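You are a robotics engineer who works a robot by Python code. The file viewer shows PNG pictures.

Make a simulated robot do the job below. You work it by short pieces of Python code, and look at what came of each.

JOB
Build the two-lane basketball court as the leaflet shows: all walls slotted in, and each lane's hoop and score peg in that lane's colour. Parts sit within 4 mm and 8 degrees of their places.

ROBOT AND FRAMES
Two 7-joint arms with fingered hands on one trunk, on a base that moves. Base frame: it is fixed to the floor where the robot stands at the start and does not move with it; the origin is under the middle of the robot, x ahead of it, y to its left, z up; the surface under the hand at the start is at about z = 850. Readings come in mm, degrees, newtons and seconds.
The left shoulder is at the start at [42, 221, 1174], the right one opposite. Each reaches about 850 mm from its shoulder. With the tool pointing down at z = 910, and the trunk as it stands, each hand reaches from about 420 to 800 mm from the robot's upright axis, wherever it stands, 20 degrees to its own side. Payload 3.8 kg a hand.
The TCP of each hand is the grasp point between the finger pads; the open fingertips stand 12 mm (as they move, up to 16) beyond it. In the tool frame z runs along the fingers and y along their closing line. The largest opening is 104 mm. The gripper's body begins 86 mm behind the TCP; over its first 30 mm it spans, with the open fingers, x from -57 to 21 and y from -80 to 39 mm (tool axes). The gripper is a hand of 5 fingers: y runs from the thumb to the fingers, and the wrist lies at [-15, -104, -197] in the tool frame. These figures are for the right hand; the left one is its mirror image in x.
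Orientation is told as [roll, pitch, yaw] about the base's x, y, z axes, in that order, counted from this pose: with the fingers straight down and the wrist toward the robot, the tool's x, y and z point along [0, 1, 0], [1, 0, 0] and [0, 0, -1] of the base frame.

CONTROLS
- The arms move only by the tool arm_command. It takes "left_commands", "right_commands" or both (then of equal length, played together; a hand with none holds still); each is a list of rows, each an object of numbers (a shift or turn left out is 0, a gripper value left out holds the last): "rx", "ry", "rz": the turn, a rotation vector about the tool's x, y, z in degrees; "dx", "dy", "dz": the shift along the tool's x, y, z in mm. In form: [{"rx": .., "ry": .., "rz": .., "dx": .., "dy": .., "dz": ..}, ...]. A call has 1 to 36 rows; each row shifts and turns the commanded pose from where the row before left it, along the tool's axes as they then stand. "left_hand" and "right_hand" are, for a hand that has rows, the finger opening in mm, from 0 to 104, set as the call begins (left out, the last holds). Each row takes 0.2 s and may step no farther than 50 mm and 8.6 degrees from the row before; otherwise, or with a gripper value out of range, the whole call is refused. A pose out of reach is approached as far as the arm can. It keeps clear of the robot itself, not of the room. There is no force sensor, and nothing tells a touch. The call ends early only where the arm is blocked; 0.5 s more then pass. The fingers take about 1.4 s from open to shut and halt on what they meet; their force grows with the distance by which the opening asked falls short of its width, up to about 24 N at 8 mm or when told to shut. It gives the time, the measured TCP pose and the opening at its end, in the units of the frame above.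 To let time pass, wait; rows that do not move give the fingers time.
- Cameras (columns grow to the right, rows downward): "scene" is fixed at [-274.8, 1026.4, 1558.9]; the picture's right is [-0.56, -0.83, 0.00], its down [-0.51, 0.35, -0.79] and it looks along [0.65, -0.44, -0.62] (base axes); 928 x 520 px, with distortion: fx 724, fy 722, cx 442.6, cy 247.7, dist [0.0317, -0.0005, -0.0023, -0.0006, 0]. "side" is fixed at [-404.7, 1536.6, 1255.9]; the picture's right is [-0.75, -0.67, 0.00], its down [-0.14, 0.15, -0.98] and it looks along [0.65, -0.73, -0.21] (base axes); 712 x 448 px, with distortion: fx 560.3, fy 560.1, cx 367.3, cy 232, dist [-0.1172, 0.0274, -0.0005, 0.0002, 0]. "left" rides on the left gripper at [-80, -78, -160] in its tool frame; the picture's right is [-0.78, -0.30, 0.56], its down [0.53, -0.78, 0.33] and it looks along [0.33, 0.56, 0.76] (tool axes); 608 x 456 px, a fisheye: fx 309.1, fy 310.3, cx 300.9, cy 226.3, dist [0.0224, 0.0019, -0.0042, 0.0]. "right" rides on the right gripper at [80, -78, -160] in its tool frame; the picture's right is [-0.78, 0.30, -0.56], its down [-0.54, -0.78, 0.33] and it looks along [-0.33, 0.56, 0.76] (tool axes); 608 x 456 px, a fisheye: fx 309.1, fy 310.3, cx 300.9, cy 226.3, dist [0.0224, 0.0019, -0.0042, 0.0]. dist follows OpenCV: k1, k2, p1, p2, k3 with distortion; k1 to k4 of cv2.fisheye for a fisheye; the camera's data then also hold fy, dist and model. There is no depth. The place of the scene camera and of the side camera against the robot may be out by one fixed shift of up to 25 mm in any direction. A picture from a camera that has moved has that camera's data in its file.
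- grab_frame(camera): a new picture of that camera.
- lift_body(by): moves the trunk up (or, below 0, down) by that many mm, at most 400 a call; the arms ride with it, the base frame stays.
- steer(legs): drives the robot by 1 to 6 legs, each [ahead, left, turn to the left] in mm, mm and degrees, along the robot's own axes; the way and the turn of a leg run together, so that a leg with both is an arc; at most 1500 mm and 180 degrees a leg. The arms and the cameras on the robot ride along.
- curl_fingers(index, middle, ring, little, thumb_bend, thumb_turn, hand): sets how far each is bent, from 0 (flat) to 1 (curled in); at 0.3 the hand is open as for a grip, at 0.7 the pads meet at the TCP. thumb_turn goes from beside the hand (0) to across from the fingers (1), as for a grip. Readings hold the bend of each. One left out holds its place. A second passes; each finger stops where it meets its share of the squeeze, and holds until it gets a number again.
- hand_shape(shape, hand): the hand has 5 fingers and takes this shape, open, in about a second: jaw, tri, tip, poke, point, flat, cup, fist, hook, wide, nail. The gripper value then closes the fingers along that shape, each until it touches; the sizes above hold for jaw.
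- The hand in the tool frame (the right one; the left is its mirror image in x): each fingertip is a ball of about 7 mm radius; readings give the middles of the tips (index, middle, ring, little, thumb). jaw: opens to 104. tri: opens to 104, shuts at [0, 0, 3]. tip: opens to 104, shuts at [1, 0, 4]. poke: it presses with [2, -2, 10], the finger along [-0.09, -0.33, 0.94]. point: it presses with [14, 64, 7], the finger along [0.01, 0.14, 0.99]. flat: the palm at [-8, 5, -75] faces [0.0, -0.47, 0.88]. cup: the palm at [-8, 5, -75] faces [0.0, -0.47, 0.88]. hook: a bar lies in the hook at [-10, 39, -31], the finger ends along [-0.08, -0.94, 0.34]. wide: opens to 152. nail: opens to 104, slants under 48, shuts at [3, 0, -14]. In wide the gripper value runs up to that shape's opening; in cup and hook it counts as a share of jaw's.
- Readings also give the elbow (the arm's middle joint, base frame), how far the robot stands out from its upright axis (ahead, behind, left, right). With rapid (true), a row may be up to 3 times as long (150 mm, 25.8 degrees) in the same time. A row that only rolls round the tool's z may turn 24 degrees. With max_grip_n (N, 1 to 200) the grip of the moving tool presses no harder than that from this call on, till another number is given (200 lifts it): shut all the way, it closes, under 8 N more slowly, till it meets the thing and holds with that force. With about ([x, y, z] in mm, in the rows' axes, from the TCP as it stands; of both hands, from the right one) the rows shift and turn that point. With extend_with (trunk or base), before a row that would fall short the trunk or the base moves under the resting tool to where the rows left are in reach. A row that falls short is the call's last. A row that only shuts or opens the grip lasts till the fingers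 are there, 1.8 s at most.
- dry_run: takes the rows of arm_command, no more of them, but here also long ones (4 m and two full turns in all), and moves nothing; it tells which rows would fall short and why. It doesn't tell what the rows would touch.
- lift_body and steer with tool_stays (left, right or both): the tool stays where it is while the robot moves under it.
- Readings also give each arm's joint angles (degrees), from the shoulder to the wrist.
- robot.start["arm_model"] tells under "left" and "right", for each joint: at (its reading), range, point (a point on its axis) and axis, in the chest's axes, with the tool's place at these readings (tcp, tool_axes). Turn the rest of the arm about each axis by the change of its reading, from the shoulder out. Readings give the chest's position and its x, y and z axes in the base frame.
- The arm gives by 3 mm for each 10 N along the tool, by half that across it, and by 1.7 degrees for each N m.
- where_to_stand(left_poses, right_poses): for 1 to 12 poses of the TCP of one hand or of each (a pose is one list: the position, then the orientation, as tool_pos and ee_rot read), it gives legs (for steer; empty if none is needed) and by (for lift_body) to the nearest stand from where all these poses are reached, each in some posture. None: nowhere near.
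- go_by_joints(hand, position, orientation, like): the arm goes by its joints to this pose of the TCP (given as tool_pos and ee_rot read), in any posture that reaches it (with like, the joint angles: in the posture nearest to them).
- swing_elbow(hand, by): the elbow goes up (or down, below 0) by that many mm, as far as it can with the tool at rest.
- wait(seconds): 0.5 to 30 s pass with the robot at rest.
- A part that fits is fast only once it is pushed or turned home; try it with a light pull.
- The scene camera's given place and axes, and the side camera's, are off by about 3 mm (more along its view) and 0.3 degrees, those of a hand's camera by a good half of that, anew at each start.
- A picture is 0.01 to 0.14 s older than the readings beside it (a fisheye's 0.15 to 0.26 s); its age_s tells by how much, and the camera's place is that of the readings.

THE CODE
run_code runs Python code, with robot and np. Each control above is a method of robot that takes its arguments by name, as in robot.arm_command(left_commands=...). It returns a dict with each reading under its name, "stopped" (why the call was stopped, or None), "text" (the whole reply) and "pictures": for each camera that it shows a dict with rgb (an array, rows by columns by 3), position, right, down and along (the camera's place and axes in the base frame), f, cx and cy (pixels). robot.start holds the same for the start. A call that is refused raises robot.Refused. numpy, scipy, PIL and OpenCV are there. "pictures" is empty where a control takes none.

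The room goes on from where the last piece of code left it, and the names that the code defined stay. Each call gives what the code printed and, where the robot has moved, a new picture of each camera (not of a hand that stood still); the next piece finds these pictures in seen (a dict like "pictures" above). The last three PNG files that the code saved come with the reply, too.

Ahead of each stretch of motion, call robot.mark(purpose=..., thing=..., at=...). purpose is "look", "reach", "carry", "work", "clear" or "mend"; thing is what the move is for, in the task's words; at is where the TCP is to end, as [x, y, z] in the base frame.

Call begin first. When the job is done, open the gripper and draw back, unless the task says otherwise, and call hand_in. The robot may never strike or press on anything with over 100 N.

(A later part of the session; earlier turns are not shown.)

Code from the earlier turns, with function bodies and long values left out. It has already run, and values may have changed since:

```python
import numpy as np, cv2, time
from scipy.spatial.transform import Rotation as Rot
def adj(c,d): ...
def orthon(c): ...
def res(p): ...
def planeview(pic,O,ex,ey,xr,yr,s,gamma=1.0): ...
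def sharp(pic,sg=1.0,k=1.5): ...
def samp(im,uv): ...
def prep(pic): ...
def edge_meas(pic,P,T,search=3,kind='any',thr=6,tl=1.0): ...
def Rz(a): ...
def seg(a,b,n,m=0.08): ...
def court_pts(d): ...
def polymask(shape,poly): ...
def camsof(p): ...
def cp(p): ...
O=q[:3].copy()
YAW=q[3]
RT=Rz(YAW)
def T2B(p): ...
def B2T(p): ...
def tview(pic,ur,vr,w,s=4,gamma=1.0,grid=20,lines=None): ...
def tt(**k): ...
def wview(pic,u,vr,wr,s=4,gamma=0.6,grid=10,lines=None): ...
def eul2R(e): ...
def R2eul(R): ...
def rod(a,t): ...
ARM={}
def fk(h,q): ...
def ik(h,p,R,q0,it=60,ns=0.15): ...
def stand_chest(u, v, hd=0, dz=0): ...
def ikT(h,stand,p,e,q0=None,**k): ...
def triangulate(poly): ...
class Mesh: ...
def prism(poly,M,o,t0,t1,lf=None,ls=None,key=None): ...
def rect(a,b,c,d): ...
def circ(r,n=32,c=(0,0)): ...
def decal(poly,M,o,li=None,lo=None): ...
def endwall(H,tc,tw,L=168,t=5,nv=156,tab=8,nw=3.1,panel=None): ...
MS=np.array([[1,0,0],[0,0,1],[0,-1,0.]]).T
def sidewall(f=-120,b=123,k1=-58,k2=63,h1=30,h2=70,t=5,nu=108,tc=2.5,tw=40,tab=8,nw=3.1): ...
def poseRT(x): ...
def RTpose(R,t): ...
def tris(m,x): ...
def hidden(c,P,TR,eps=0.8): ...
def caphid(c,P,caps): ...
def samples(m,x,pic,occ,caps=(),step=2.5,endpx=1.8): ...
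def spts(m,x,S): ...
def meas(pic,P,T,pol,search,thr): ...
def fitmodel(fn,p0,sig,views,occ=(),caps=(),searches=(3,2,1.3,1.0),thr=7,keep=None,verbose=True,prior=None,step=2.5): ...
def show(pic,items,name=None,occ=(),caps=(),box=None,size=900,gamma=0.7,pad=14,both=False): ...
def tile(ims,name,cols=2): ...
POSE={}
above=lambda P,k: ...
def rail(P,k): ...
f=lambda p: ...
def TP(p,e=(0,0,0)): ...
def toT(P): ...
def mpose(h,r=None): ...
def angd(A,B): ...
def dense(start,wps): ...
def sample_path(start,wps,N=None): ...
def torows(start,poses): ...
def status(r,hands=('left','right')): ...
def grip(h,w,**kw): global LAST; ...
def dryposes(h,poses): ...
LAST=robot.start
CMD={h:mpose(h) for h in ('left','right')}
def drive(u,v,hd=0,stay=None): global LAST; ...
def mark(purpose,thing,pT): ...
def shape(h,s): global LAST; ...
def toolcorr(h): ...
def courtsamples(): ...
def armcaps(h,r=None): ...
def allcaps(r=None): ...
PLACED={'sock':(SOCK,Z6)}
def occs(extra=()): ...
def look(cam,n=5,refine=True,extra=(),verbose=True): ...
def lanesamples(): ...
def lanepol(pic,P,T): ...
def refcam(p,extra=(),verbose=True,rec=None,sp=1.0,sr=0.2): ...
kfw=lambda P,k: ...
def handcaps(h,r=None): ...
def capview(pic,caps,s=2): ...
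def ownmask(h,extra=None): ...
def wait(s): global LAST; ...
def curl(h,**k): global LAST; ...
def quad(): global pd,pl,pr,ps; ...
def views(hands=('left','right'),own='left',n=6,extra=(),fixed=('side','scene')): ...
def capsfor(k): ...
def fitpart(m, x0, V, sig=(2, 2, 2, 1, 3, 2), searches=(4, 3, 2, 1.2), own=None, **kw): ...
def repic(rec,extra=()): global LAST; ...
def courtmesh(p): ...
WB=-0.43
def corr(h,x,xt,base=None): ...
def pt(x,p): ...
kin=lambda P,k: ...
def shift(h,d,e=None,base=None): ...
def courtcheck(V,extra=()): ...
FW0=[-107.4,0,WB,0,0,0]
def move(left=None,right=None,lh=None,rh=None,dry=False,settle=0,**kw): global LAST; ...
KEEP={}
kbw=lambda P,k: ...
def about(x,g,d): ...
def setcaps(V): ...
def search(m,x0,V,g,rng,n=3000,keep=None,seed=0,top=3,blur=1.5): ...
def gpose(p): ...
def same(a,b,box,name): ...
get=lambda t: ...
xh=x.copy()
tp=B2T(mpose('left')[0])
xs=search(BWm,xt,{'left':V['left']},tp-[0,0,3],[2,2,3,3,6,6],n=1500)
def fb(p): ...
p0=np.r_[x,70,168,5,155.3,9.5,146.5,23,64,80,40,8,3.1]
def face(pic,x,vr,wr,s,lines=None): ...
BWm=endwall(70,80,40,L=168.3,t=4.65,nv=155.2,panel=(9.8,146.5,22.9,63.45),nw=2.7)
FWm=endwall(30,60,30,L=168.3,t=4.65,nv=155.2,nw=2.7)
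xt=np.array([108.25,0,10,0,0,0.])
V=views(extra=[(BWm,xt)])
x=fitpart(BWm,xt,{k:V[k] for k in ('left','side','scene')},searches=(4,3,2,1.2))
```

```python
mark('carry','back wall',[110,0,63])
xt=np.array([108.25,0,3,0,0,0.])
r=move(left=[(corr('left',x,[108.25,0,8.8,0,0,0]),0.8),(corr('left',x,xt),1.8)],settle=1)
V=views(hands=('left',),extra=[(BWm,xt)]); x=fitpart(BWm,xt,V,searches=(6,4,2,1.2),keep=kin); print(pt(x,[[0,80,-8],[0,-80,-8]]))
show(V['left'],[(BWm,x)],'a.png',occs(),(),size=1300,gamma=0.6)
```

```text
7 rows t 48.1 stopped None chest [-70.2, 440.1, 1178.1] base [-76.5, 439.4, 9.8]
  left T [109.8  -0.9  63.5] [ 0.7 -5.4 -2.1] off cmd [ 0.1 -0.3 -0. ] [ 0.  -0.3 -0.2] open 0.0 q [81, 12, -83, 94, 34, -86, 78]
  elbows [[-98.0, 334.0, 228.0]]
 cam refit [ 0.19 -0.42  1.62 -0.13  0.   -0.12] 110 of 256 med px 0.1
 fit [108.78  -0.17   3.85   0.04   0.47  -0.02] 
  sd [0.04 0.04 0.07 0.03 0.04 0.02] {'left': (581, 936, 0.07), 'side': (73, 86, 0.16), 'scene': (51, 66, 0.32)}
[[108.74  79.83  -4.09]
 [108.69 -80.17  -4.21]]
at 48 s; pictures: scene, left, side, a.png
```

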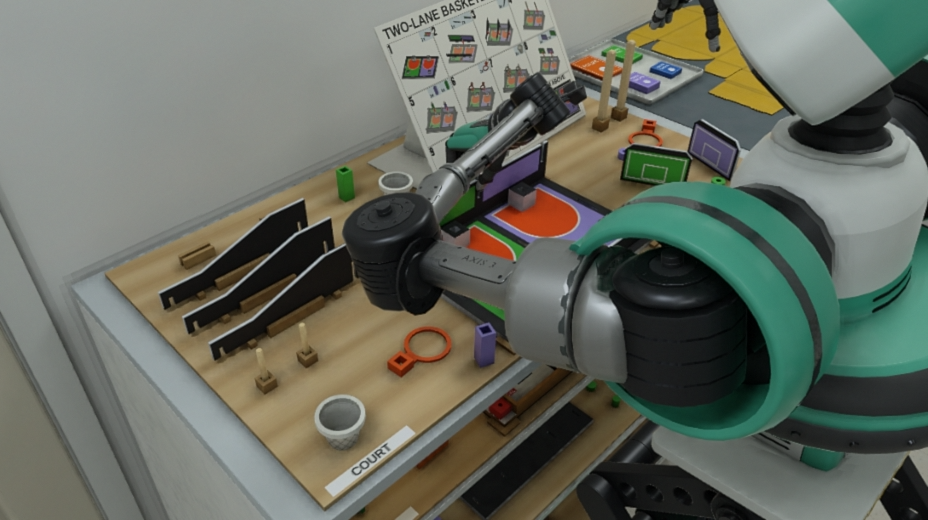

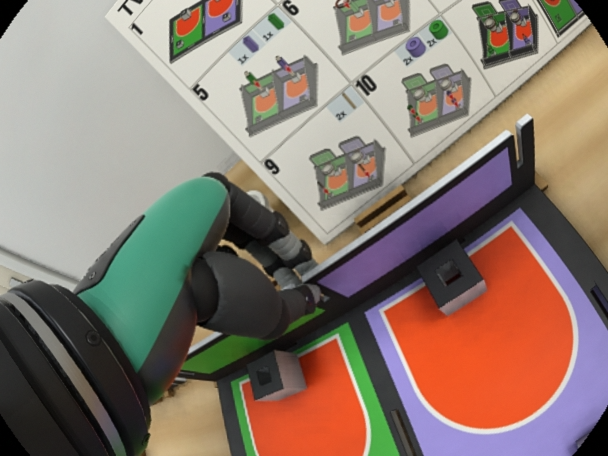

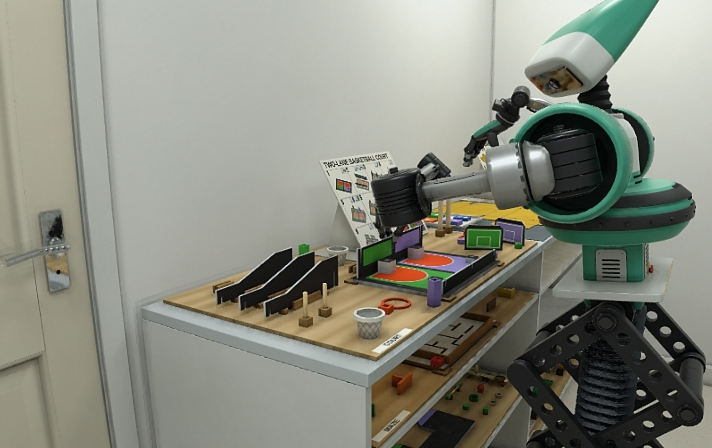

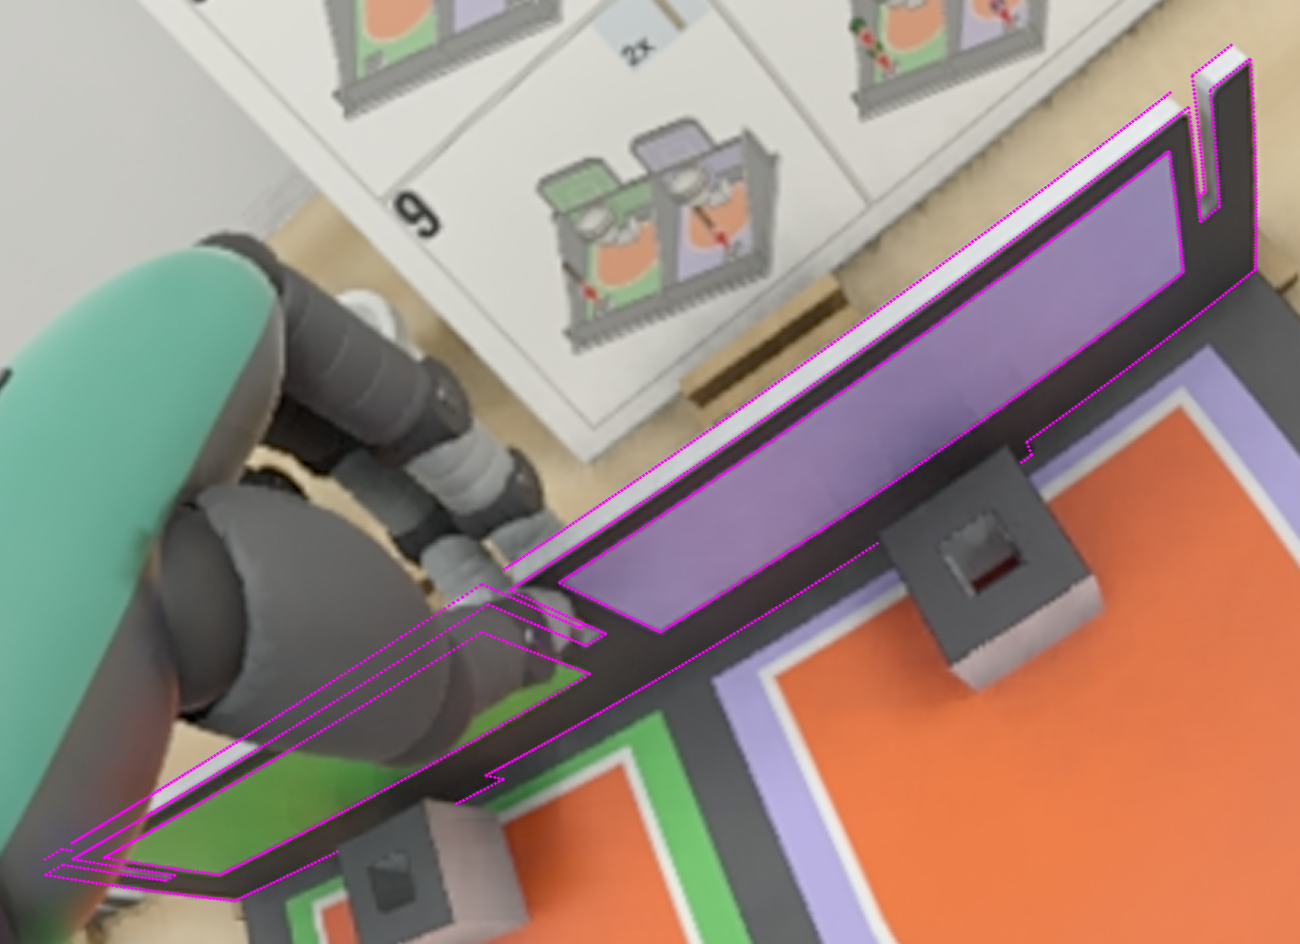

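```python
mark('work','back wall',[110,0,58])
r=move(left=[(shift('left',[-0.3,0,-5.6]),2.5)])
mark('clear','back wall',[25,360,220])
r=grip('left',24)
r=move(left=[(shift('left',[0,0,40]),16,14),(TP([70,90,165],[0,0,-5]),35,60),(TP([25,360,220],[0,0,-20]),45)])
BW0=np.array([108.3,0,WB,0,0,0]); V={k:look(k) for k in ('scene','side')}
courtcheck(V,[(BWm,BW0)])
x=fitpart(BWm,BW0,V,searches=(2,1.2),keep=kin); PLACED['bw']=(BWm,BW0)
tile([show(V[k],[(BWm,BW0),PLACED['fw']],None,occs(),(),size=800,gamma=0.5) for k in ('scene','side')],'a.png')
def seq(h,st,poses,q0=None):
    q=q0 or LAST[h+'_joint angles']; out=[]
    for p,e in poses:
        q,err,mg,pts=ikT(h,st,p,e,q); out.append((int(mg) if err<2 else -int(err),int(pts[3][2])))
    return out
def tiltR(yaw,tilt): return eul2R([0,0,yaw])@Rot.from_euler('y',tilt,degrees=True).as_matrix()
for st in [(-450,330,0,0),(-435,310,0,0),(-430,280,0,0),(-430,340,0,0),(-430,300,0,60)]:
  for tl in (0,-10):
    print(st,tl,seq('right',st,[([126,326,47],tiltR(0,tl)),([258,326,47],tiltR(0,tl)),([258,326,140],tiltR(0,tl)),([24,156,140],tiltR(90,tl)),([24,156,47],tiltR(90,tl)),([24,0,47],tiltR(90,tl)),([24,-156,140],tiltR(90,tl)),([24,-156,47],tiltR(90,tl))]))
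print(R2eul(tiltR(0,-10)),R2eul(tiltR(90,-10)))
```

```text
4 rows t 49.0 stopped None chest [-70.5, 440.0, 1178.2] base [-76.5, 439.4, 9.8]
  left T [107.7  -2.4  59.6] [ 0.7 -5.4 -2.1] off cmd [-1.6 -1.7  1.7] [ 0.  -0.3 -0.2] open 0.0 q [81, 12, -83, 94, 33, -86, 78]
  elbows [[-95.0, 334.0, 230.0]]
t 50.1 stopped None chest [-70.1, 440.1, 1178.1] base [-76.5, 439.4, 9.8]
  left T [109.3  -1.4  57.4] [ 0.8 -5.4 -2.1] off cmd [-0.1 -0.8 -0.5] [ 0.1 -0.3 -0.2] open 25.1 q [81, 12, -83, 94, 33, -86, 78]
  tips [[-8.8, 18.7, 4.4], [8.9, 18.6, 4.2], [25.1, -7.0, -55.4], [36.8, -7.5, -62.5], [0.2, -20.7, 2.7]] [0.6, 0.61, 0.95, 0.96, 0.6, 1.0]
13 rows t 53.3 stopped None chest [-70.6, 441.2, 1179.2] base [-76.5, 439.3, 9.8]
  left T [ 22.9 360.  220.9] [  0.   -0.3 -20.1] off cmd [-2.1 -0.   0.9] [ 0.  -0.3 -0.1] open 24.3 q [78, 84, -50, 124, 88, -74, 21]
  elbows [[-323.0, 589.0, 307.0]]
 court shift [-0.81 -0.34  0.01] {'scene': 164, 'side': 145}
 fit [107.92  -0.3   -0.22  -0.01  -0.11  -0.04] 
  sd [0.24 0.26 0.21 0.04 0.14 0.03] {'scene': (355, 394, 0.16), 'side': (139, 152, 0.28)}
(-450, 330, 0, 0) 0 [(38, 306), (25, 284), (26, 329), (-198, 188), (-226, 165), (-302, 177), (-422, 308), (-433, 261)]
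(-450, 330, 0, 0) -10 [(38, 315), (16, 283), (17, 328), (-207, 205), (-232, 178), (-311, 167), (-423, 290), (-470, 270)]
(-435, 310, 0, 0) 0 [(38, 308), (25, 286), (26, 331), (-184, 184), (-212, 164), (-285, 164), (-380, 272), (-445, 266)]
(-435, 310, 0, 0) -10 [(36, 318), (17, 286), (18, 331), (-192, 207), (-217, 184), (-296, 159), (-369, 240), (-404, 214)]
(-430, 280, 0, 0) 0 [(37, 309), (19, 284), (20, 329), (-170, 186), (-197, 169), (-268, 158), (-335, 236), (-370, 211)]
(-430, 280, 0, 0) -10 [(31, 317), (9, 281), (11, 327), (-177, 214), (-199, 197), (-279, 159), (-340, 214), (-372, 189)]
(-430, 340, 0, 0) 0 [(37, 308), (32, 290), (32, 334), (-193, 179), (-223, 159), (-300, 168), (-438, 314), (-446, 264)]
(-430, 340, 0, 0) -10 [(38, 319), (25, 293), (26, 338), (-205, 204), (-230, 174), (-311, 159), (-404, 267), (-473, 267)]
(-430, 300, 0, 60) 0 [(32, 339), (21, 315), (25, 362), (-196, 239), (-225, 219), (-300, 213), (-379, 295), (-456, 298)]
(-430, 300, 0, 60) -10 [(33, 345), (11, 312), (17, 362), (-202, 273), (-226, 247), (-311, 213), (-376, 269), (-421, 253)]
[-10.   0.   0.] [-10.   0.  90.]
at 53 s; pictures: scene, left, side, a.png
```

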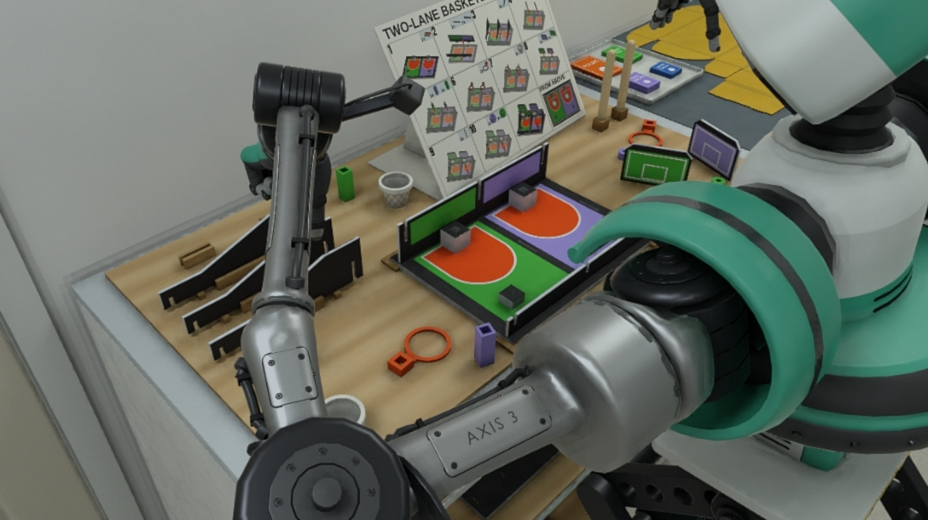

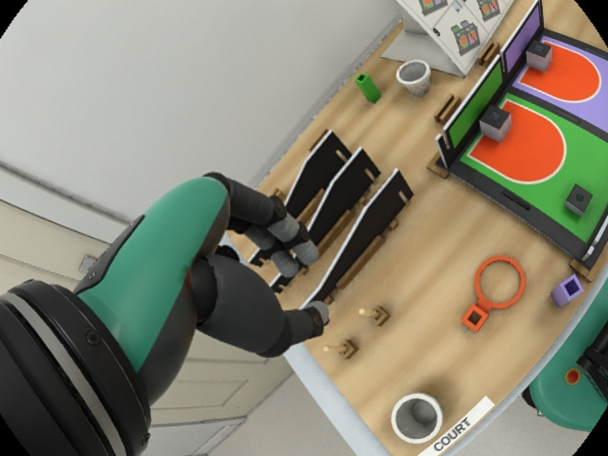

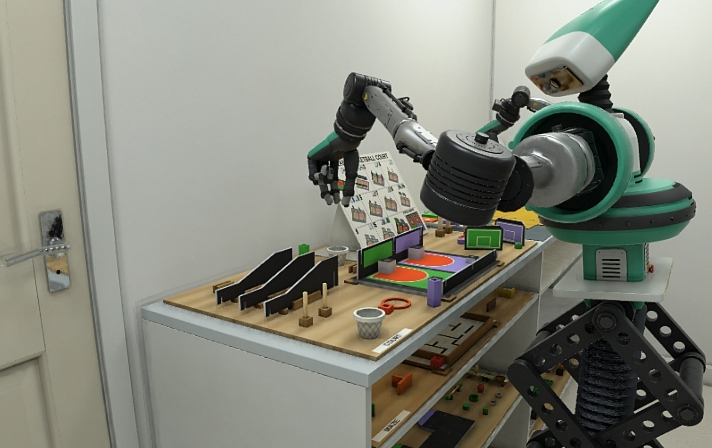

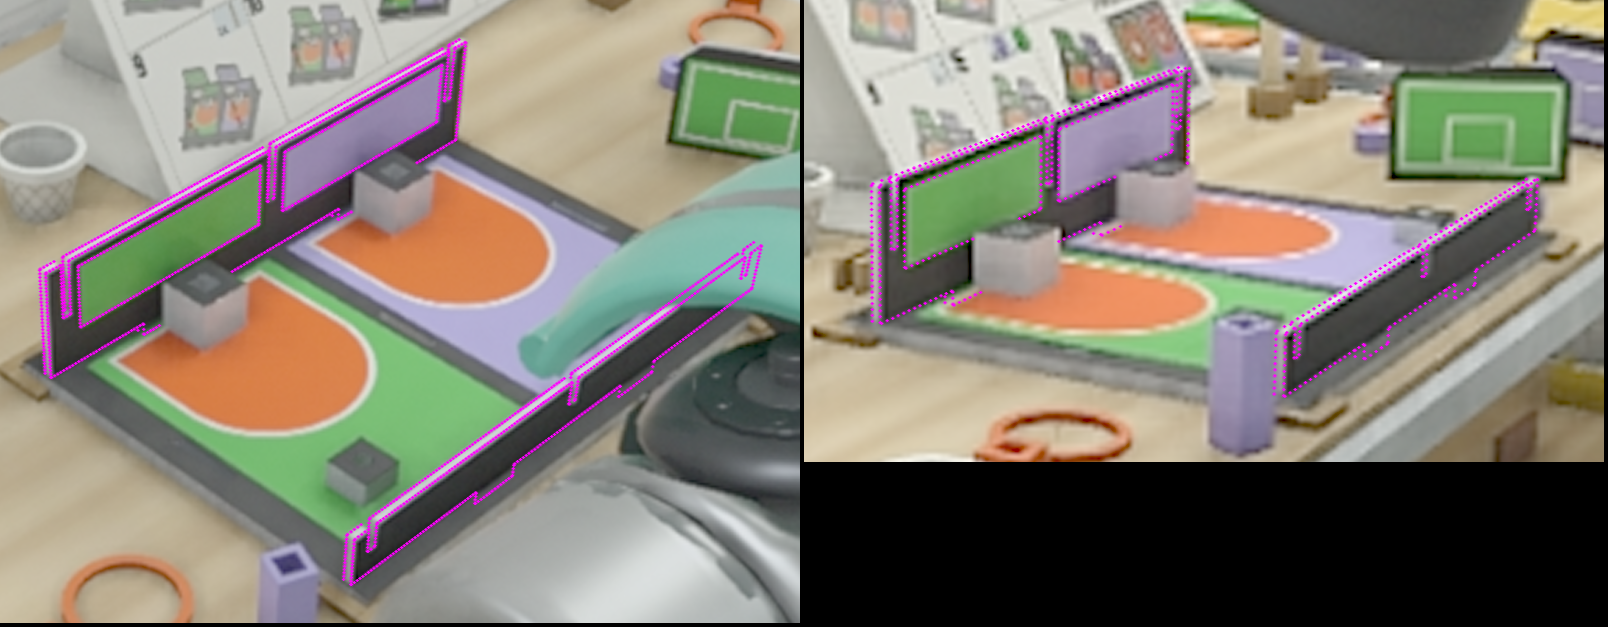

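```python
def reframe(d):
    """the court moved by d=(du,dv,dyaw): the table frame follows it"""
    global O,YAW,RT
    Rn=Rz(d[2])
    for k in list(POSE):
        R,t=poseRT(POSE[k]); POSE[k]=RTpose(Rn.T@R,Rn.T@(t-[d[0],d[1],0]))
        if k in PLACED and k not in DONE: PLACED[k]=(PLACED[k][0],POSE[k])
    O=T2B([d[0],d[1],0]); YAW+=d[2]; RT=Rz(YAW)
DONE={'fw','bw'}
reframe([-0.81,-0.34,0.01])
KEEP['left_high']=look('left',8); KEEP['left_high']['caps']=handcaps('left')
rs=np.random.RandomState(1)
def allsol(h,st,p,e,n=14):
    out=[]; rg=ARM[h]['rg']
    for i in range(n):
        q0=rg[:,0]+(rg[:,1]-rg[:,0])*rs.uniform(0.2,0.8,7); q,err,mg,pts=ikT(h,st,p,e,q0,it=90)
        if err<2 and not any(np.abs(q-o[0]).max()<25 for o in out): out.append((q,mg,pts[3]))
    return out
st=(-435,310,0,0)
for p,e in (([126,326,47],[0,0,0]),([258,326,47],[0,0,0]),([24,156,47],[0,0,90]),([24,-156,47],[0,0,90])):
    print(p,e)
    for q,mg,el in allsol('right',st,p,e): print('   ',np.round(q).astype(int),int(mg),np.round(el))
print('left mirror'); 
for q,mg,el in allsol('left',(-435,0,0,0),[24,154,47],[0,0,-90]): print('   ',np.round(q).astype(int),int(mg),np.round(el))
```

```text
cam refit [-1.    0.4   1.88  0.02 -0.11  0.02] 160 of 251 med px 0.06
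[126, 326, 47] [0, 0, 0]
    [ 72  19 -71  92  33 -85  66] 29 [-129.   22.  196.]
[258, 326, 47] [0, 0, 0]
    [ 81   1 -68  46  38 -67  46] 23 [-109.  112.  235.]
    [  64  -23   -4   46  159   71 -161] 0 [-151.  203.  183.]
    [ 93   2 -95  46  62 -59  54] 25 [-101.  105.  281.]
    [  93    2  -97   46 -117   58 -126] 25 [-101.  106.  284.]
[24, 156, 47] [0, 0, 90]
    [ 65  56 -60 102 -78  72 127] 42 [-228. -139.  219.]
    [-50 134  36 102 -27  43 101] 13 [-201. -109.  403.]
    [ 63  55 -58 102 101 -73 -52] 41 [-229. -137.  213.]
[24, -156, 47] [0, 0, 90]
    [ 57  68 -43  63 110 -98 -97] 16 [-278. -173.  238.]
    [  75   72  -71   63  121  -92 -100] 22 [-279. -180.  270.]
    [ 72  71 -66  63 -61  93  81] 21 [-279. -179.  265.]
    [113  13 125  63  71  99  25] 16 [-120.    1.  366.]
    [-48 122  15  63 -14  78  61] 17 [-244. -154.  374.]
left mirror
    [-50 134  37 102 -28  43 102] 13 [-201.  420.  401.]
    [ 73  58 -70 102 -73  68 126] 42 [-226.  454.  241.]
    [ 54  51 -46 102  96 -79 -52] 36 [-232.  436.  186.]
    [ 49  48 -39 102 -88  83 129] 31 [-234.  425.  165.]
at 53 s; pictures: none, as the robot has not moved
```

```python
q0=[80,10,-70,70,40,-80,55]
for st in [(-432,325,0,0),(-432,350,0,0)]:
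  for tl in (0,-8):
    print(st,tl,seq('right',st,[([126,326,47],tiltR(0,tl)),([258,326,47],tiltR(0,tl)),([258,326,140],tiltR(0,tl)),([24,156,140],tiltR(60,tl)),([24,156,47],tiltR(90,tl)),([24,0,47],tiltR(90,tl)),([24,-156,140],tiltR(90,tl)),([24,-156,47],tiltR(90,tl))],q0))
mark('reach','side wall',[126,326,47])
r=drive(-432,332,0); print('elbows',B2T(r['left_elbow']),B2T(r['right_elbow']))
```

```text
(-432, 325, 0, 0) 0 [(33, 226), (28, 251), (29, 301), (27, 282), (41, 247), (36, 264), (12, 299), (22, 277)]
(-432, 325, 0, 0) -8 [(29, 244), (23, 261), (24, 309), (22, 292), (35, 258), (44, 274), (19, 294), (29, 275)]
(-432, 350, 0, 0) 0 [(34, 224), (33, 248), (33, 297), (28, 284), (42, 249), (34, 265), (9, 304), (19, 279)]
(-432, 350, 0, 0) -8 [(29, 242), (28, 258), (29, 307), (22, 293), (36, 261), (42, 276), (16, 295), (26, 275)]
leg [ -7.97 251.56] 0.09600075357616866
t 55.7 stopped None chest [-120.8, 688.2, 1178.7] base [-123.6, 686.7, 10.0]
  left T [ 15.4 613.  220.2] [ -0.1  -0.2 -19.7] off cmd [0. 0. 0.] [0. 0. 0.] open 24.3 q [78, 84, -50, 124, 88, -74, 21]
  right T [  -2.3 -113.8  230.9] [ 0.1  0.2 -9.8] off cmd [0. 0. 0.] [0. 0. 0.] open 103.7 q [115, 99, -85, 116, -99, 79, -153]
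  stand T [-428.12  332.25] 0.10399924642383063 stands out [504.0, 374.0, 580.0, 573.0]
elbows [-329.3   841.13  308.63] [-401.   -180.85  303.73]
at 56 s; pictures: scene, right, left, side
```

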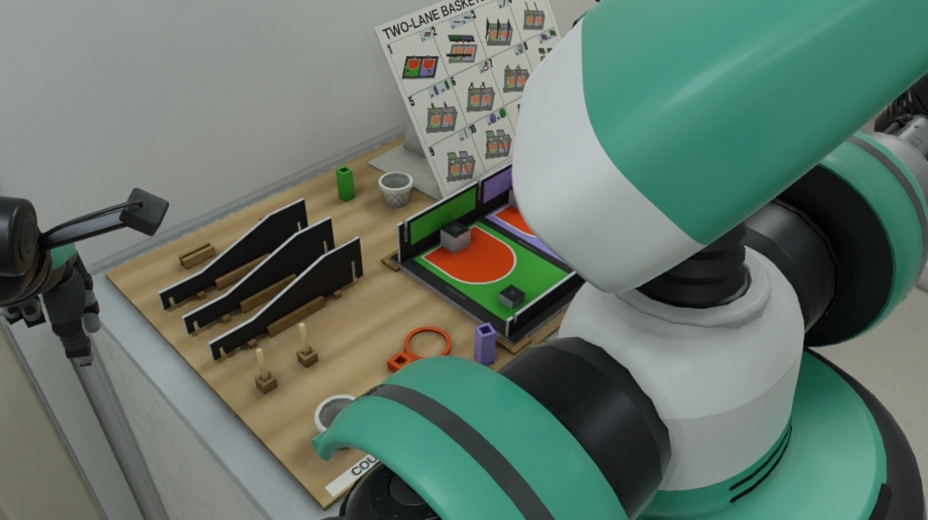

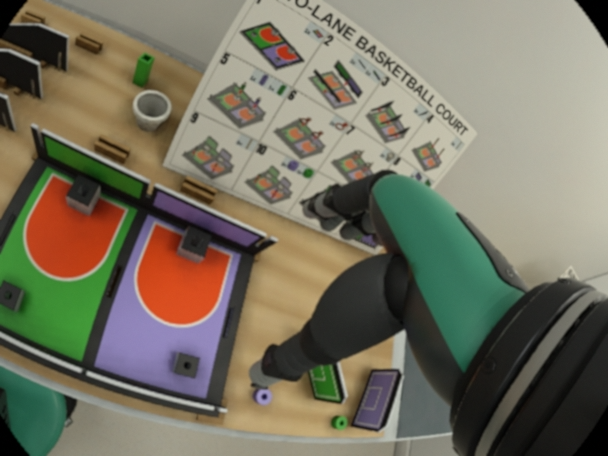

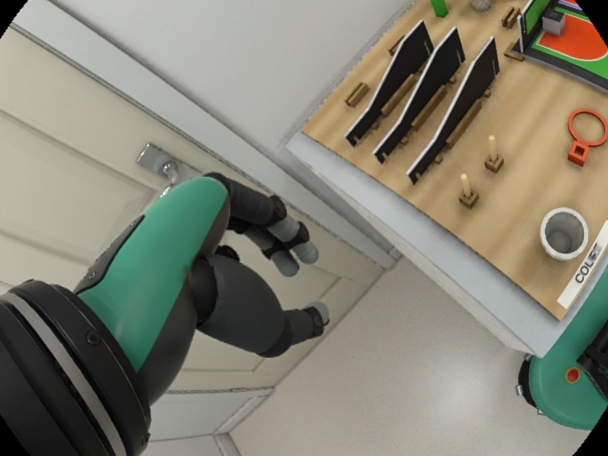

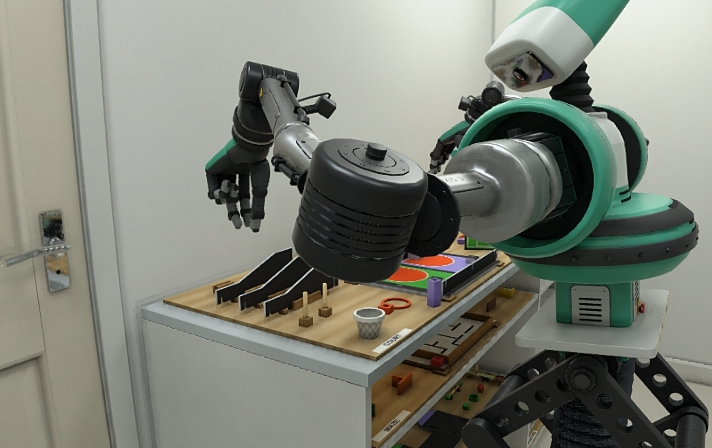

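```python
KEEP['right_high']=look('right',8); KEEP['right_high']['caps']=handcaps('right')
KEEP['left_far']=look('left',8); KEEP['left_far']['caps']=handcaps('left')
def chestT(r=None):
    r=r or LAST; return B2T(r['chest position']),RT.T@np.array(r['chest axes']).T
def ikN(h,p,R,q0,**k):
    cp_,cR=chestT(); q,err,mg,pts=ik(h,cR.T@(np.array(p,float)-cp_),cR.T@R,q0,**k); return q,err,mg,pts@cR.T+cp_
qa=np.array(LAST['right_joint angles'])
for tgt in ([100,310,200],[126,326,150],[60,250,230]):
    qb,err,mg,_=ikN('right',tgt,tiltR(0,-8),[85,20,-70,100,45,-95,70]); print(tgt,np.round(qb),err,mg)
    cp_,cR=chestT()
    for t in np.linspace(0,1,9):
        p,R,pts,_=fk('right',qa+(qb-qa)*t); print('   tcp',np.round(cR@p+cp_),'z',np.round((cR@R)[:,2],1),'cam',np.round(cR@(p+R@[80,-78,-160])+cp_),'elbow',np.round(cR@pts[3]+cp_))
```

```text
cam refit [ 1.02 -1.82  0.5  -0.05 -0.09  0.02] 212 of 260 med px 0.07
 cam refit [ 0.47  0.16  0.16 -0.   -0.1   0.19] 33 of 232 med px 0.05
[100, 310, 200] [111.  25. -91. 100.  66. -89.  71.] 6.15528504753472e-13 25.515466000426755
   tcp [  -0. -112.  232.] z [-0.  0. -1.] cam [-63. -21. 392.] elbow [-401. -181.  303.]
   tcp [ 62.  46. 294.] z [ 0.1  0.7 -0.7] cam [-19.  17. 469.] elbow [-356. -180.  317.]
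   tcp [ 89. 157. 396.] z [ 0.1  1.  -0.1] cam [ 27.  13. 512.] elbow [-312. -171.  330.]
   tcp [121. 200. 488.] z [0.3 0.8 0.6] cam [ 78.  10. 487.] elbow [-269. -155.  342.]
   tcp [174. 204. 519.] z [0.6 0.3 0.8] cam [105.  55. 413.] elbow [-229. -132.  352.]
   tcp [224. 209. 475.] z [ 0.9 -0.2  0.3] cam [ 87. 149. 350.] elbow [-193. -103.  361.]
   tcp [235. 237. 379.] z [ 0.9 -0.3 -0.3] cam [ 46. 257. 334.] elbow [-162.  -68.  367.]
   tcp [190. 277. 276.] z [ 0.5 -0.2 -0.8] cam [ 23. 348. 348.] elbow [-137.  -29.  371.]
   tcp [100. 310. 200.] z [ 0.  -0.1 -1. ] cam [ 22. 411. 347.] elbow [-117.   14.  373.]
[126, 326, 150] [101.  21. -89.  94.  57. -88.  70.] 5.843929922039059e-13 27.164197777697055
   tcp [  -0. -112.  232.] z [-0.  0. -1.] cam [-63. -21. 392.] elbow [-401. -181.  303.]
   tcp [ 67.  41. 286.] z [ 0.1  0.6 -0.8] cam [-13.  16. 463.] elbow [-353. -179.  317.]
   tcp [101. 152. 378.] z [ 0.1  1.  -0.1] cam [ 39.  13. 500.] elbow [-306. -170.  329.]
   tcp [140. 200. 462.] z [0.3 0.8 0.5] cam [ 94.  10. 470.] elbow [-260. -151.  337.]
   tcp [197. 206. 487.] z [0.6 0.3 0.7] cam [124.  53. 390.] elbow [-218. -126.  342.]
   tcp [249. 212. 439.] z [ 0.9 -0.2  0.4] cam [110. 147. 318.] elbow [-180.  -93.  343.]
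   tcp [262. 239. 339.] z [ 0.9 -0.3 -0.3] cam [ 73. 260. 293.] elbow [-147.  -55.  341.]
   tcp [217. 284. 231.] z [ 0.5 -0.3 -0.8] cam [ 50. 357. 300.] elbow [-122.  -12.  337.]
   tcp [126. 326. 150.] z [ 0.  -0.1 -1. ] cam [ 48. 427. 297.] elbow [-104.   34.  330.]
[60, 250, 230] [117.  38. -91. 113.  72. -91.  71.] 6.868369614399164e-13 23.813643066358424
   tcp [  -0. -112.  232.] z [-0.  0. -1.] cam [-63. -21. 392.] elbow [-401. -181.  303.]
   tcp [ 54.  47. 298.] z [ 0.1  0.7 -0.7] cam [-30.  16. 472.] elbow [-364. -181.  315.]
   tcp [ 70. 154. 406.] z [ 0.1  1.  -0.1] cam [  6.   8. 517.] elbow [-328. -175.  327.]
   tcp [ 92. 190. 503.] z [0.2 0.8 0.6] cam [ 50.  -1. 495.] elbow [-293. -164.  339.]
   tcp [137. 184. 538.] z [0.6 0.2 0.8] cam [ 71.  38. 426.] elbow [-259. -149.  351.]
   tcp [184. 180. 497.] z [ 0.9 -0.2  0.4] cam [ 49. 124. 367.] elbow [-228. -129.  362.]
   tcp [193. 199. 403.] z [ 0.9 -0.3 -0.3] cam [  5. 222. 356.] elbow [-200. -105.  373.]
   tcp [148. 230. 303.] z [ 0.5 -0.2 -0.8] cam [-19. 300. 374.] elbow [-175.  -77.  382.]
   tcp [ 60. 250. 230.] z [ 0.  -0.1 -1. ] cam [-18. 351. 377.] elbow [-154.  -46.  391.]
at 56 s; pictures: none, as the robot has not moved
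```

```python
mark('reach','side wall',[115,320,170])
shape('right','tri')
qb,err,mg,_=ikN('right',[115,320,170],tiltR(0,-8),[85,20,-70,100,45,-95,70],ns=0.03); print(qb)
P=TP([115,320,170],tiltR(0,-8))
try:
    r=robot.go_by_joints(hand='right',position=[float(a) for a in P[0]],orientation=[float(a) for a in R2eul(P[1])],like=[float(a) for a in qb]); LAST=r; CMD['right']=P; status(r); print(r['right_fingertips'],B2T(r['right_elbow']))
except robot.Refused as e: print('refused',e)
```

```text
right tri 102.1 [[8.8, 58.3, 3.5], [-9.6, 59.0, 3.2], [-25.4, -7.6, -51.9], [-36.4, -10.1, -55.9], [0.3, -59.5, 2.2]] [0.31, 0.3, 0.93, 0.92, 0.3, 0.97]
[ 93.69  21.08 -76.71  96.06  50.81 -96.82  65.21]
t 61.0 stopped None chest [-121.3, 686.3, 1179.4] base [-123.5, 686.4, 10.0]
  left T [ 16.9 610.7 220.2] [  0.   -0.2 -19.7] off cmd [ 1.4 -2.3  0. ] [0.1 0.  0. ] open 24.3 q [78, 84, -50, 124, 88, -74, 21]
  right T [115.8 320.1 169.7] [-8.1  0.1  0.1] off cmd [ 0.8  0.1 -0.3] [-0.1  0.1  0.1] open 102.1 q [92, 21, -74, 96, 49, -98, 64]
[[8.8, 58.3, 3.5], [-9.6, 59.0, 3.2], [-25.1, -7.3, -55.2], [-36.7, -7.7, -62.6], [-0.1, -59.4, 2.4]] [-103.4    34.3   288.53]
at 61 s; pictures: scene, right, side
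```

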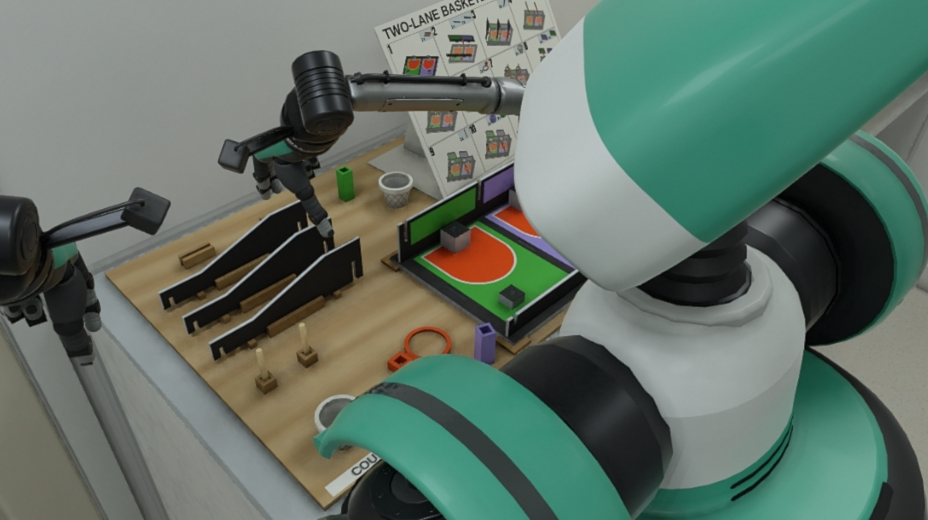

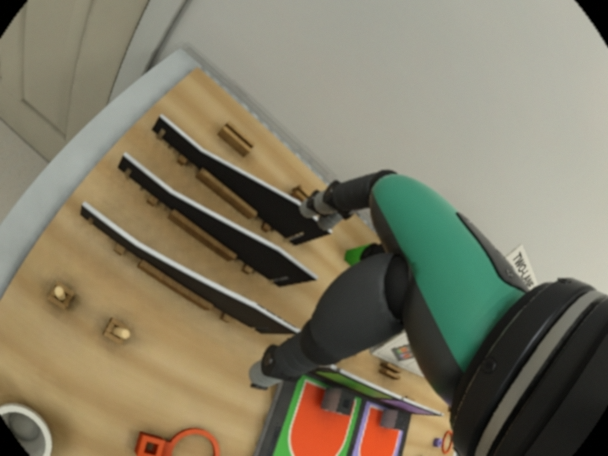

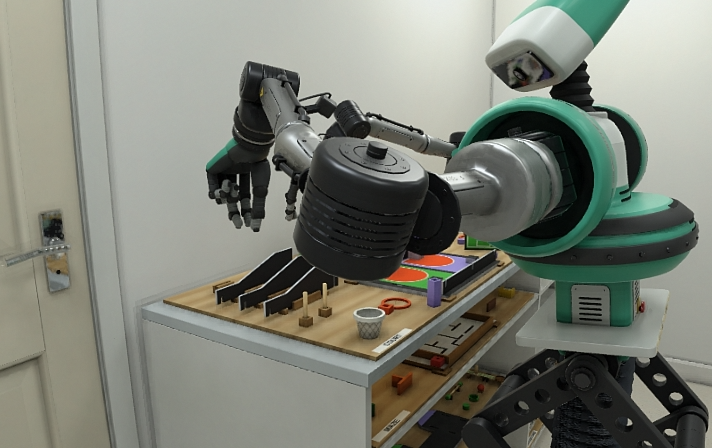

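```python
KEEP['right_racks']=look('right',8); KEEP['right_racks']['caps']=handcaps('right')
RG=tiltR(0,-8)
mark('reach','side wall',[127,327,88])
r=move(right=[(TP([127,327,88],RG),20)],rh=26,settle=2); print(r['right_fingertips'])
V=views(own=None,hands=('right','left'),fixed=('scene',))
del PLACED['sw3']
def sidewall(f=-119.5,b=123.5,k1=-56,k2=62.5,h1=30,h2=70,t=4.8,nf=-107.5,nb=108.2,tc=3.2,tw=40,tab=8,nw=2.8,fl=1.2,fh=6):
    P=[(f,0),(nf-nw-fl,0),(nf-nw,fh),(nf-nw,h1/2),(nf+nw,h1/2),(nf+nw,fh),(nf+nw+fl,0),(tc-tw/2,0),(tc-tw/2,-tab),(tc+tw/2,-tab),(tc+tw/2,0),(nb-nw-fl,0),(nb-nw,fh),(nb-nw,h2/2),(nb+nw,h2/2),(nb+nw,fh),(nb+nw+fl,0),(b,0),(b,h2),(k2,h2),(k1,h1),(f,h1)]
    return prism(P,MS,[0,0,0],-t/2,t/2,0,1,key='sidewall2')
setcaps(V)
fs=lambda p:(sidewall(f=p[6],b=p[7],k1=p[8],k2=p[9],h1=p[10],h2=p[11],t=p[12],nf=p[13],nb=p[14]),p[:6])
p0=np.r_[POSE['sw3'],-119.5,123.5,-56,62.5,30,70,4.8,-107.5,108.2]
for k in V:
    print(k); p=fitmodel(fs,p0,[2,2,1,1,.1,1,2,2,2,2,.3,.3,.5,.01,1],{k:V[k]},occs(),None,keep=rail)
def face2(pic,x,ur,wr,s,side=-1):
    R,t=poseRT(x); c=planeview(pic,T2B(R@[ur[0],side*2.5,wr[1]]+t),RT@R[:,0],-RT@R[:,2],(0,ur[1]-ur[0]),(0,wr[1]-wr[0]),s,0.5).astype(np.uint8).copy()
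    for y in range(int(np.ceil(ur[0]/10))*10,int(ur[1]),10):
        X_=int((y-ur[0])*s); cv2.putText(c,str(y),(X_-10,12),0,0.35,(255,255,0),1)
        for w in range(int(np.ceil(wr[0]/10))*10,int(wr[1]),10): cv2.circle(c,(X_,int((wr[1]-w)*s)),1,(0,255,255),-1)
    return c
tile([face2(p_,POSE['sw3'],(-130,135),(-12,78),6) for p_ in (V['right'],V['scene'],KEEP['left_high'])],'a.png',1)
```

```text
cam refit [ 0.78 -0.66  0.24  0.13 -0.2   0.17] 61 of 214 med px 0.17
8 rows t 63.1 stopped None chest [-121.4, 686.3, 1179.4] base [-123.5, 686.4, 10.0]
  right T [127.  327.2  87.8] [-8.2  0.1  0.2] off cmd [-0.   0.2 -0.2] [-0.2  0.1  0.2] open 27.4 q [84, 20, -79, 93, 41, -91, 66]
  elbows [[-109.0, 38.0, 252.0]]
[[9.4, 19.4, 3.4], [-8.2, 20.8, 4.1], [-24.9, -7.0, -55.5], [-37.5, -7.8, -62.3], [0.1, -20.9, 3.2]]
 cam refit [ 0.07 -0.23  0.44 -0.02 -0.1  -0.06] 40 of 228 med px 0.12
 cam refit [ 0.54  0.47 -0.1   0.15 -0.07  0.26] 32 of 232 med px 0.06
right
 fit [ 127.13  348.11   -0.32    0.36   -0.04  -90.12 -120.4   123.5   -56.48   61.88   29.97   70.04    4.9  -107.5   108.2 ] 
  sd [0.34 0.38 0.96 0.21 0.1  0.09 0.39 2.   0.63 1.66 0.24 0.29 0.04 0.01 1.  ] {'right': (207, 208, 0.04)}
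left
 fit [ 129.33  350.17   -0.1     0.46   -0.03  -89.95 -118.71  123.56  -55.55   62.08   30.01   69.97    4.85 -107.5   107.97] 
  sd [0.51 0.92 0.87 0.23 0.1  0.09 0.84 0.8  1.02 1.32 0.24 0.28 0.1  0.01 0.74] {'left': (136, 140, 0.05)}
scene
 fit [ 126.35  349.55   -0.48    0.39   -0.03  -90.13 -119.34  123.37  -56.19   61.92   30.     69.93    5.09 -107.5   107.96] 
  sd [0.83 0.51 0.84 0.27 0.1  0.12 0.41 0.51 0.62 0.78 0.2  0.26 0.1  0.01 0.49] {'scene': (181, 188, 0.06)}
at 63 s; pictures: scene, right, side, a.png
```

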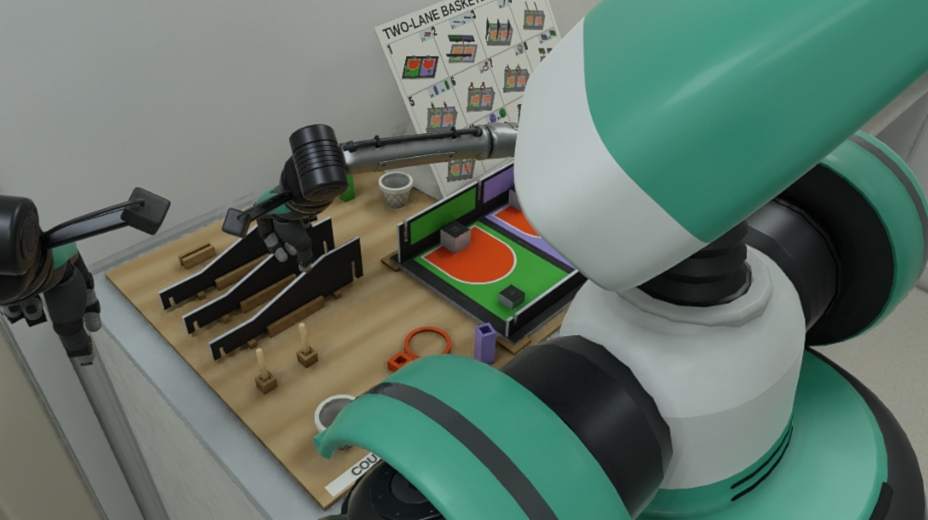

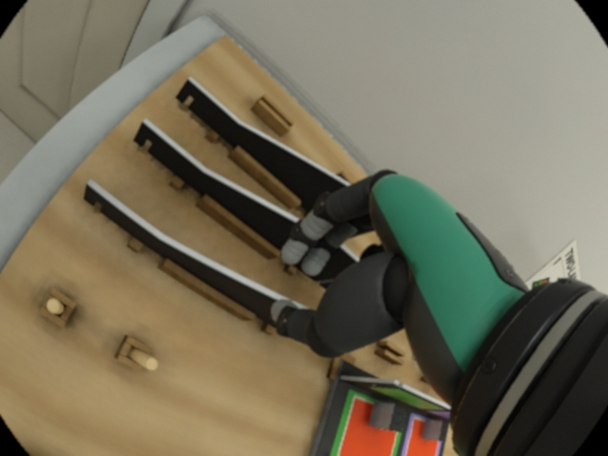

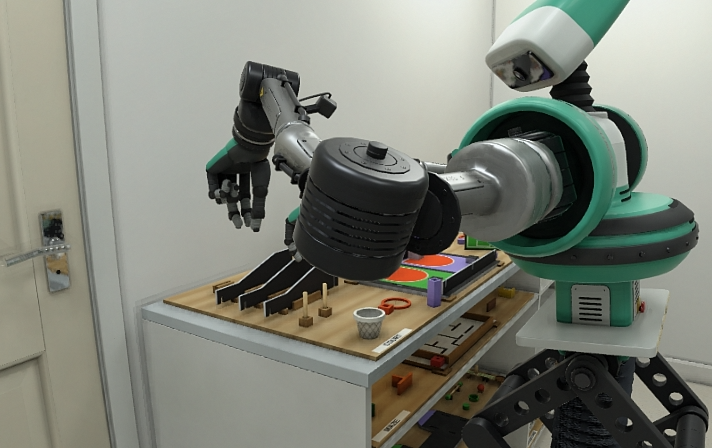

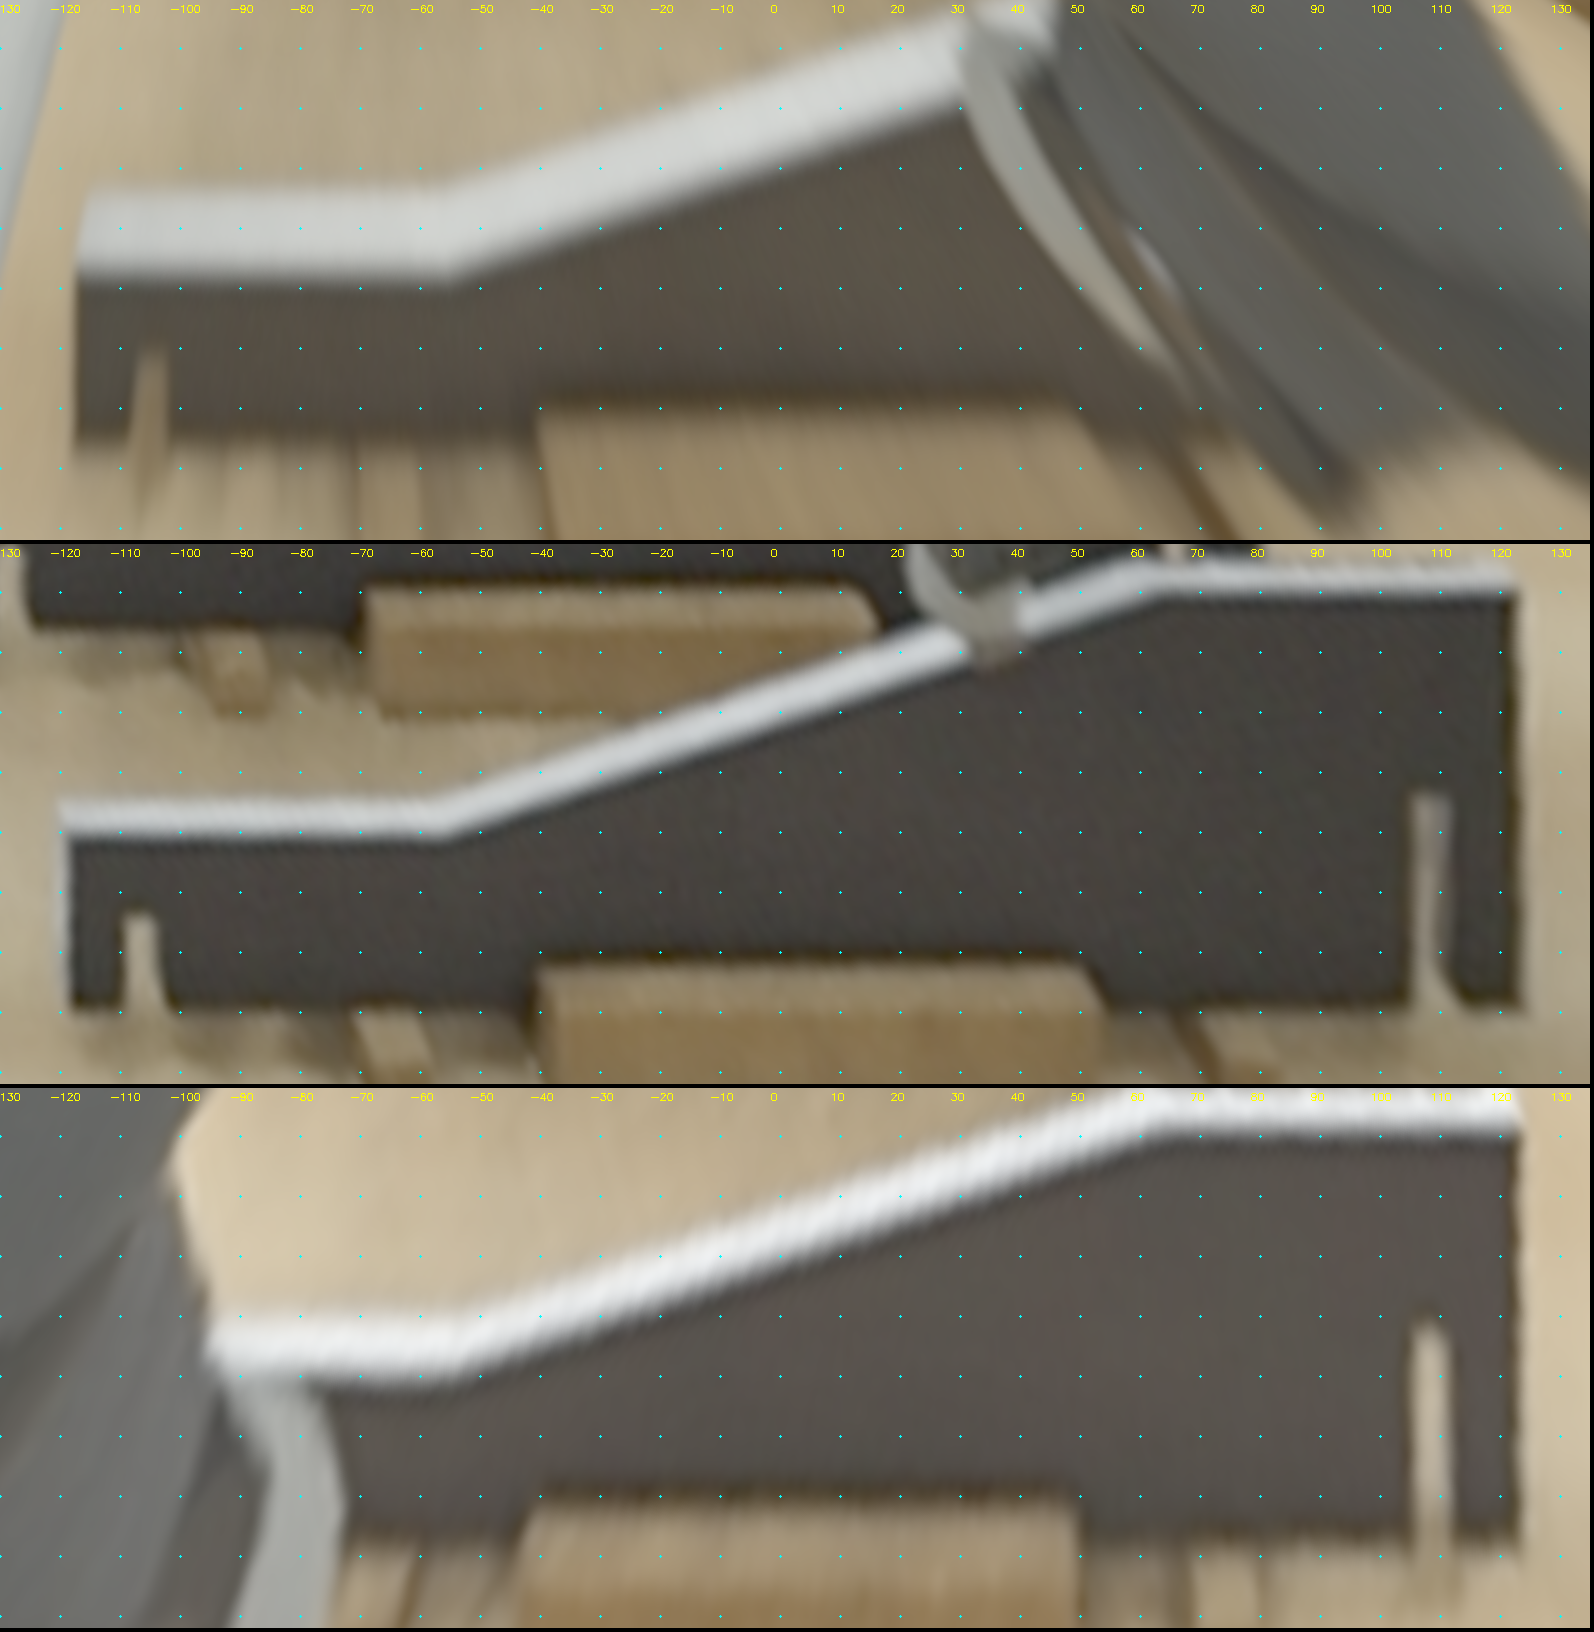

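```python
SWm=sidewall(f=-120.2,b=123.5,k1=-56.3,k2=62,t=4.9,fl=0.01,nw=2.85)
for n in ('sw1','sw2'): PLACED[n]=(SWm,POSE[n])
mark('reach','side wall',[127.5,325.5,46])
r=move(right=[(TP([127.6,325.5,46],RG),14)])
r=curl('right',index=0.70,middle=0.70,thumb_bend=0.70)
V=views(own='right',hands=('right',),fixed=('scene',))
xg=fitpart(SWm,[127,349,-0.3,0,0,-90],V,sig=(2,2,.5,3,.3,1),keep=rail)
show(V['right'],[(SWm,xg)],'a.png',occs(),(),size=1200,gamma=0.6)
```

```text
5 rows t 64.6 stopped None chest [-120.2, 686.6, 1177.9] base [-123.5, 686.4, 10.0]
  right T [128.  326.2  45.7] [-8.2  0.1  0.2] off cmd [ 0.4  0.7 -0.3] [-0.2  0.1  0.2] open 27.2 q [82, 20, -83, 92, 39, -87, 68]
  elbows [[-110.0, 36.0, 237.0]]
curl 65.8 2.6 [[6.9, 7.1, 3.8], [-10.1, 6.7, 4.4], [-24.9, -7.0, -55.5], [-37.3, -8.2, -60.9], [0.3, -8.9, 3.6]] [0.7, 0.7, 0.95, 0.96, 0.7, 1.0]
 cam refit [ 0.2   0.71 -0.21 -0.06 -0.13 -0.  ] 32 of 214 med px 0.08
 fit [126.59 348.48  -0.93  -1.71   0.16 -90.65] 
  sd [0.07 0.1  0.1  0.08 0.05 0.03] {'right': (248, 384, 0.07), 'scene': (149, 164, 0.09)}
at 66 s; pictures: scene, right, side, a.png
```

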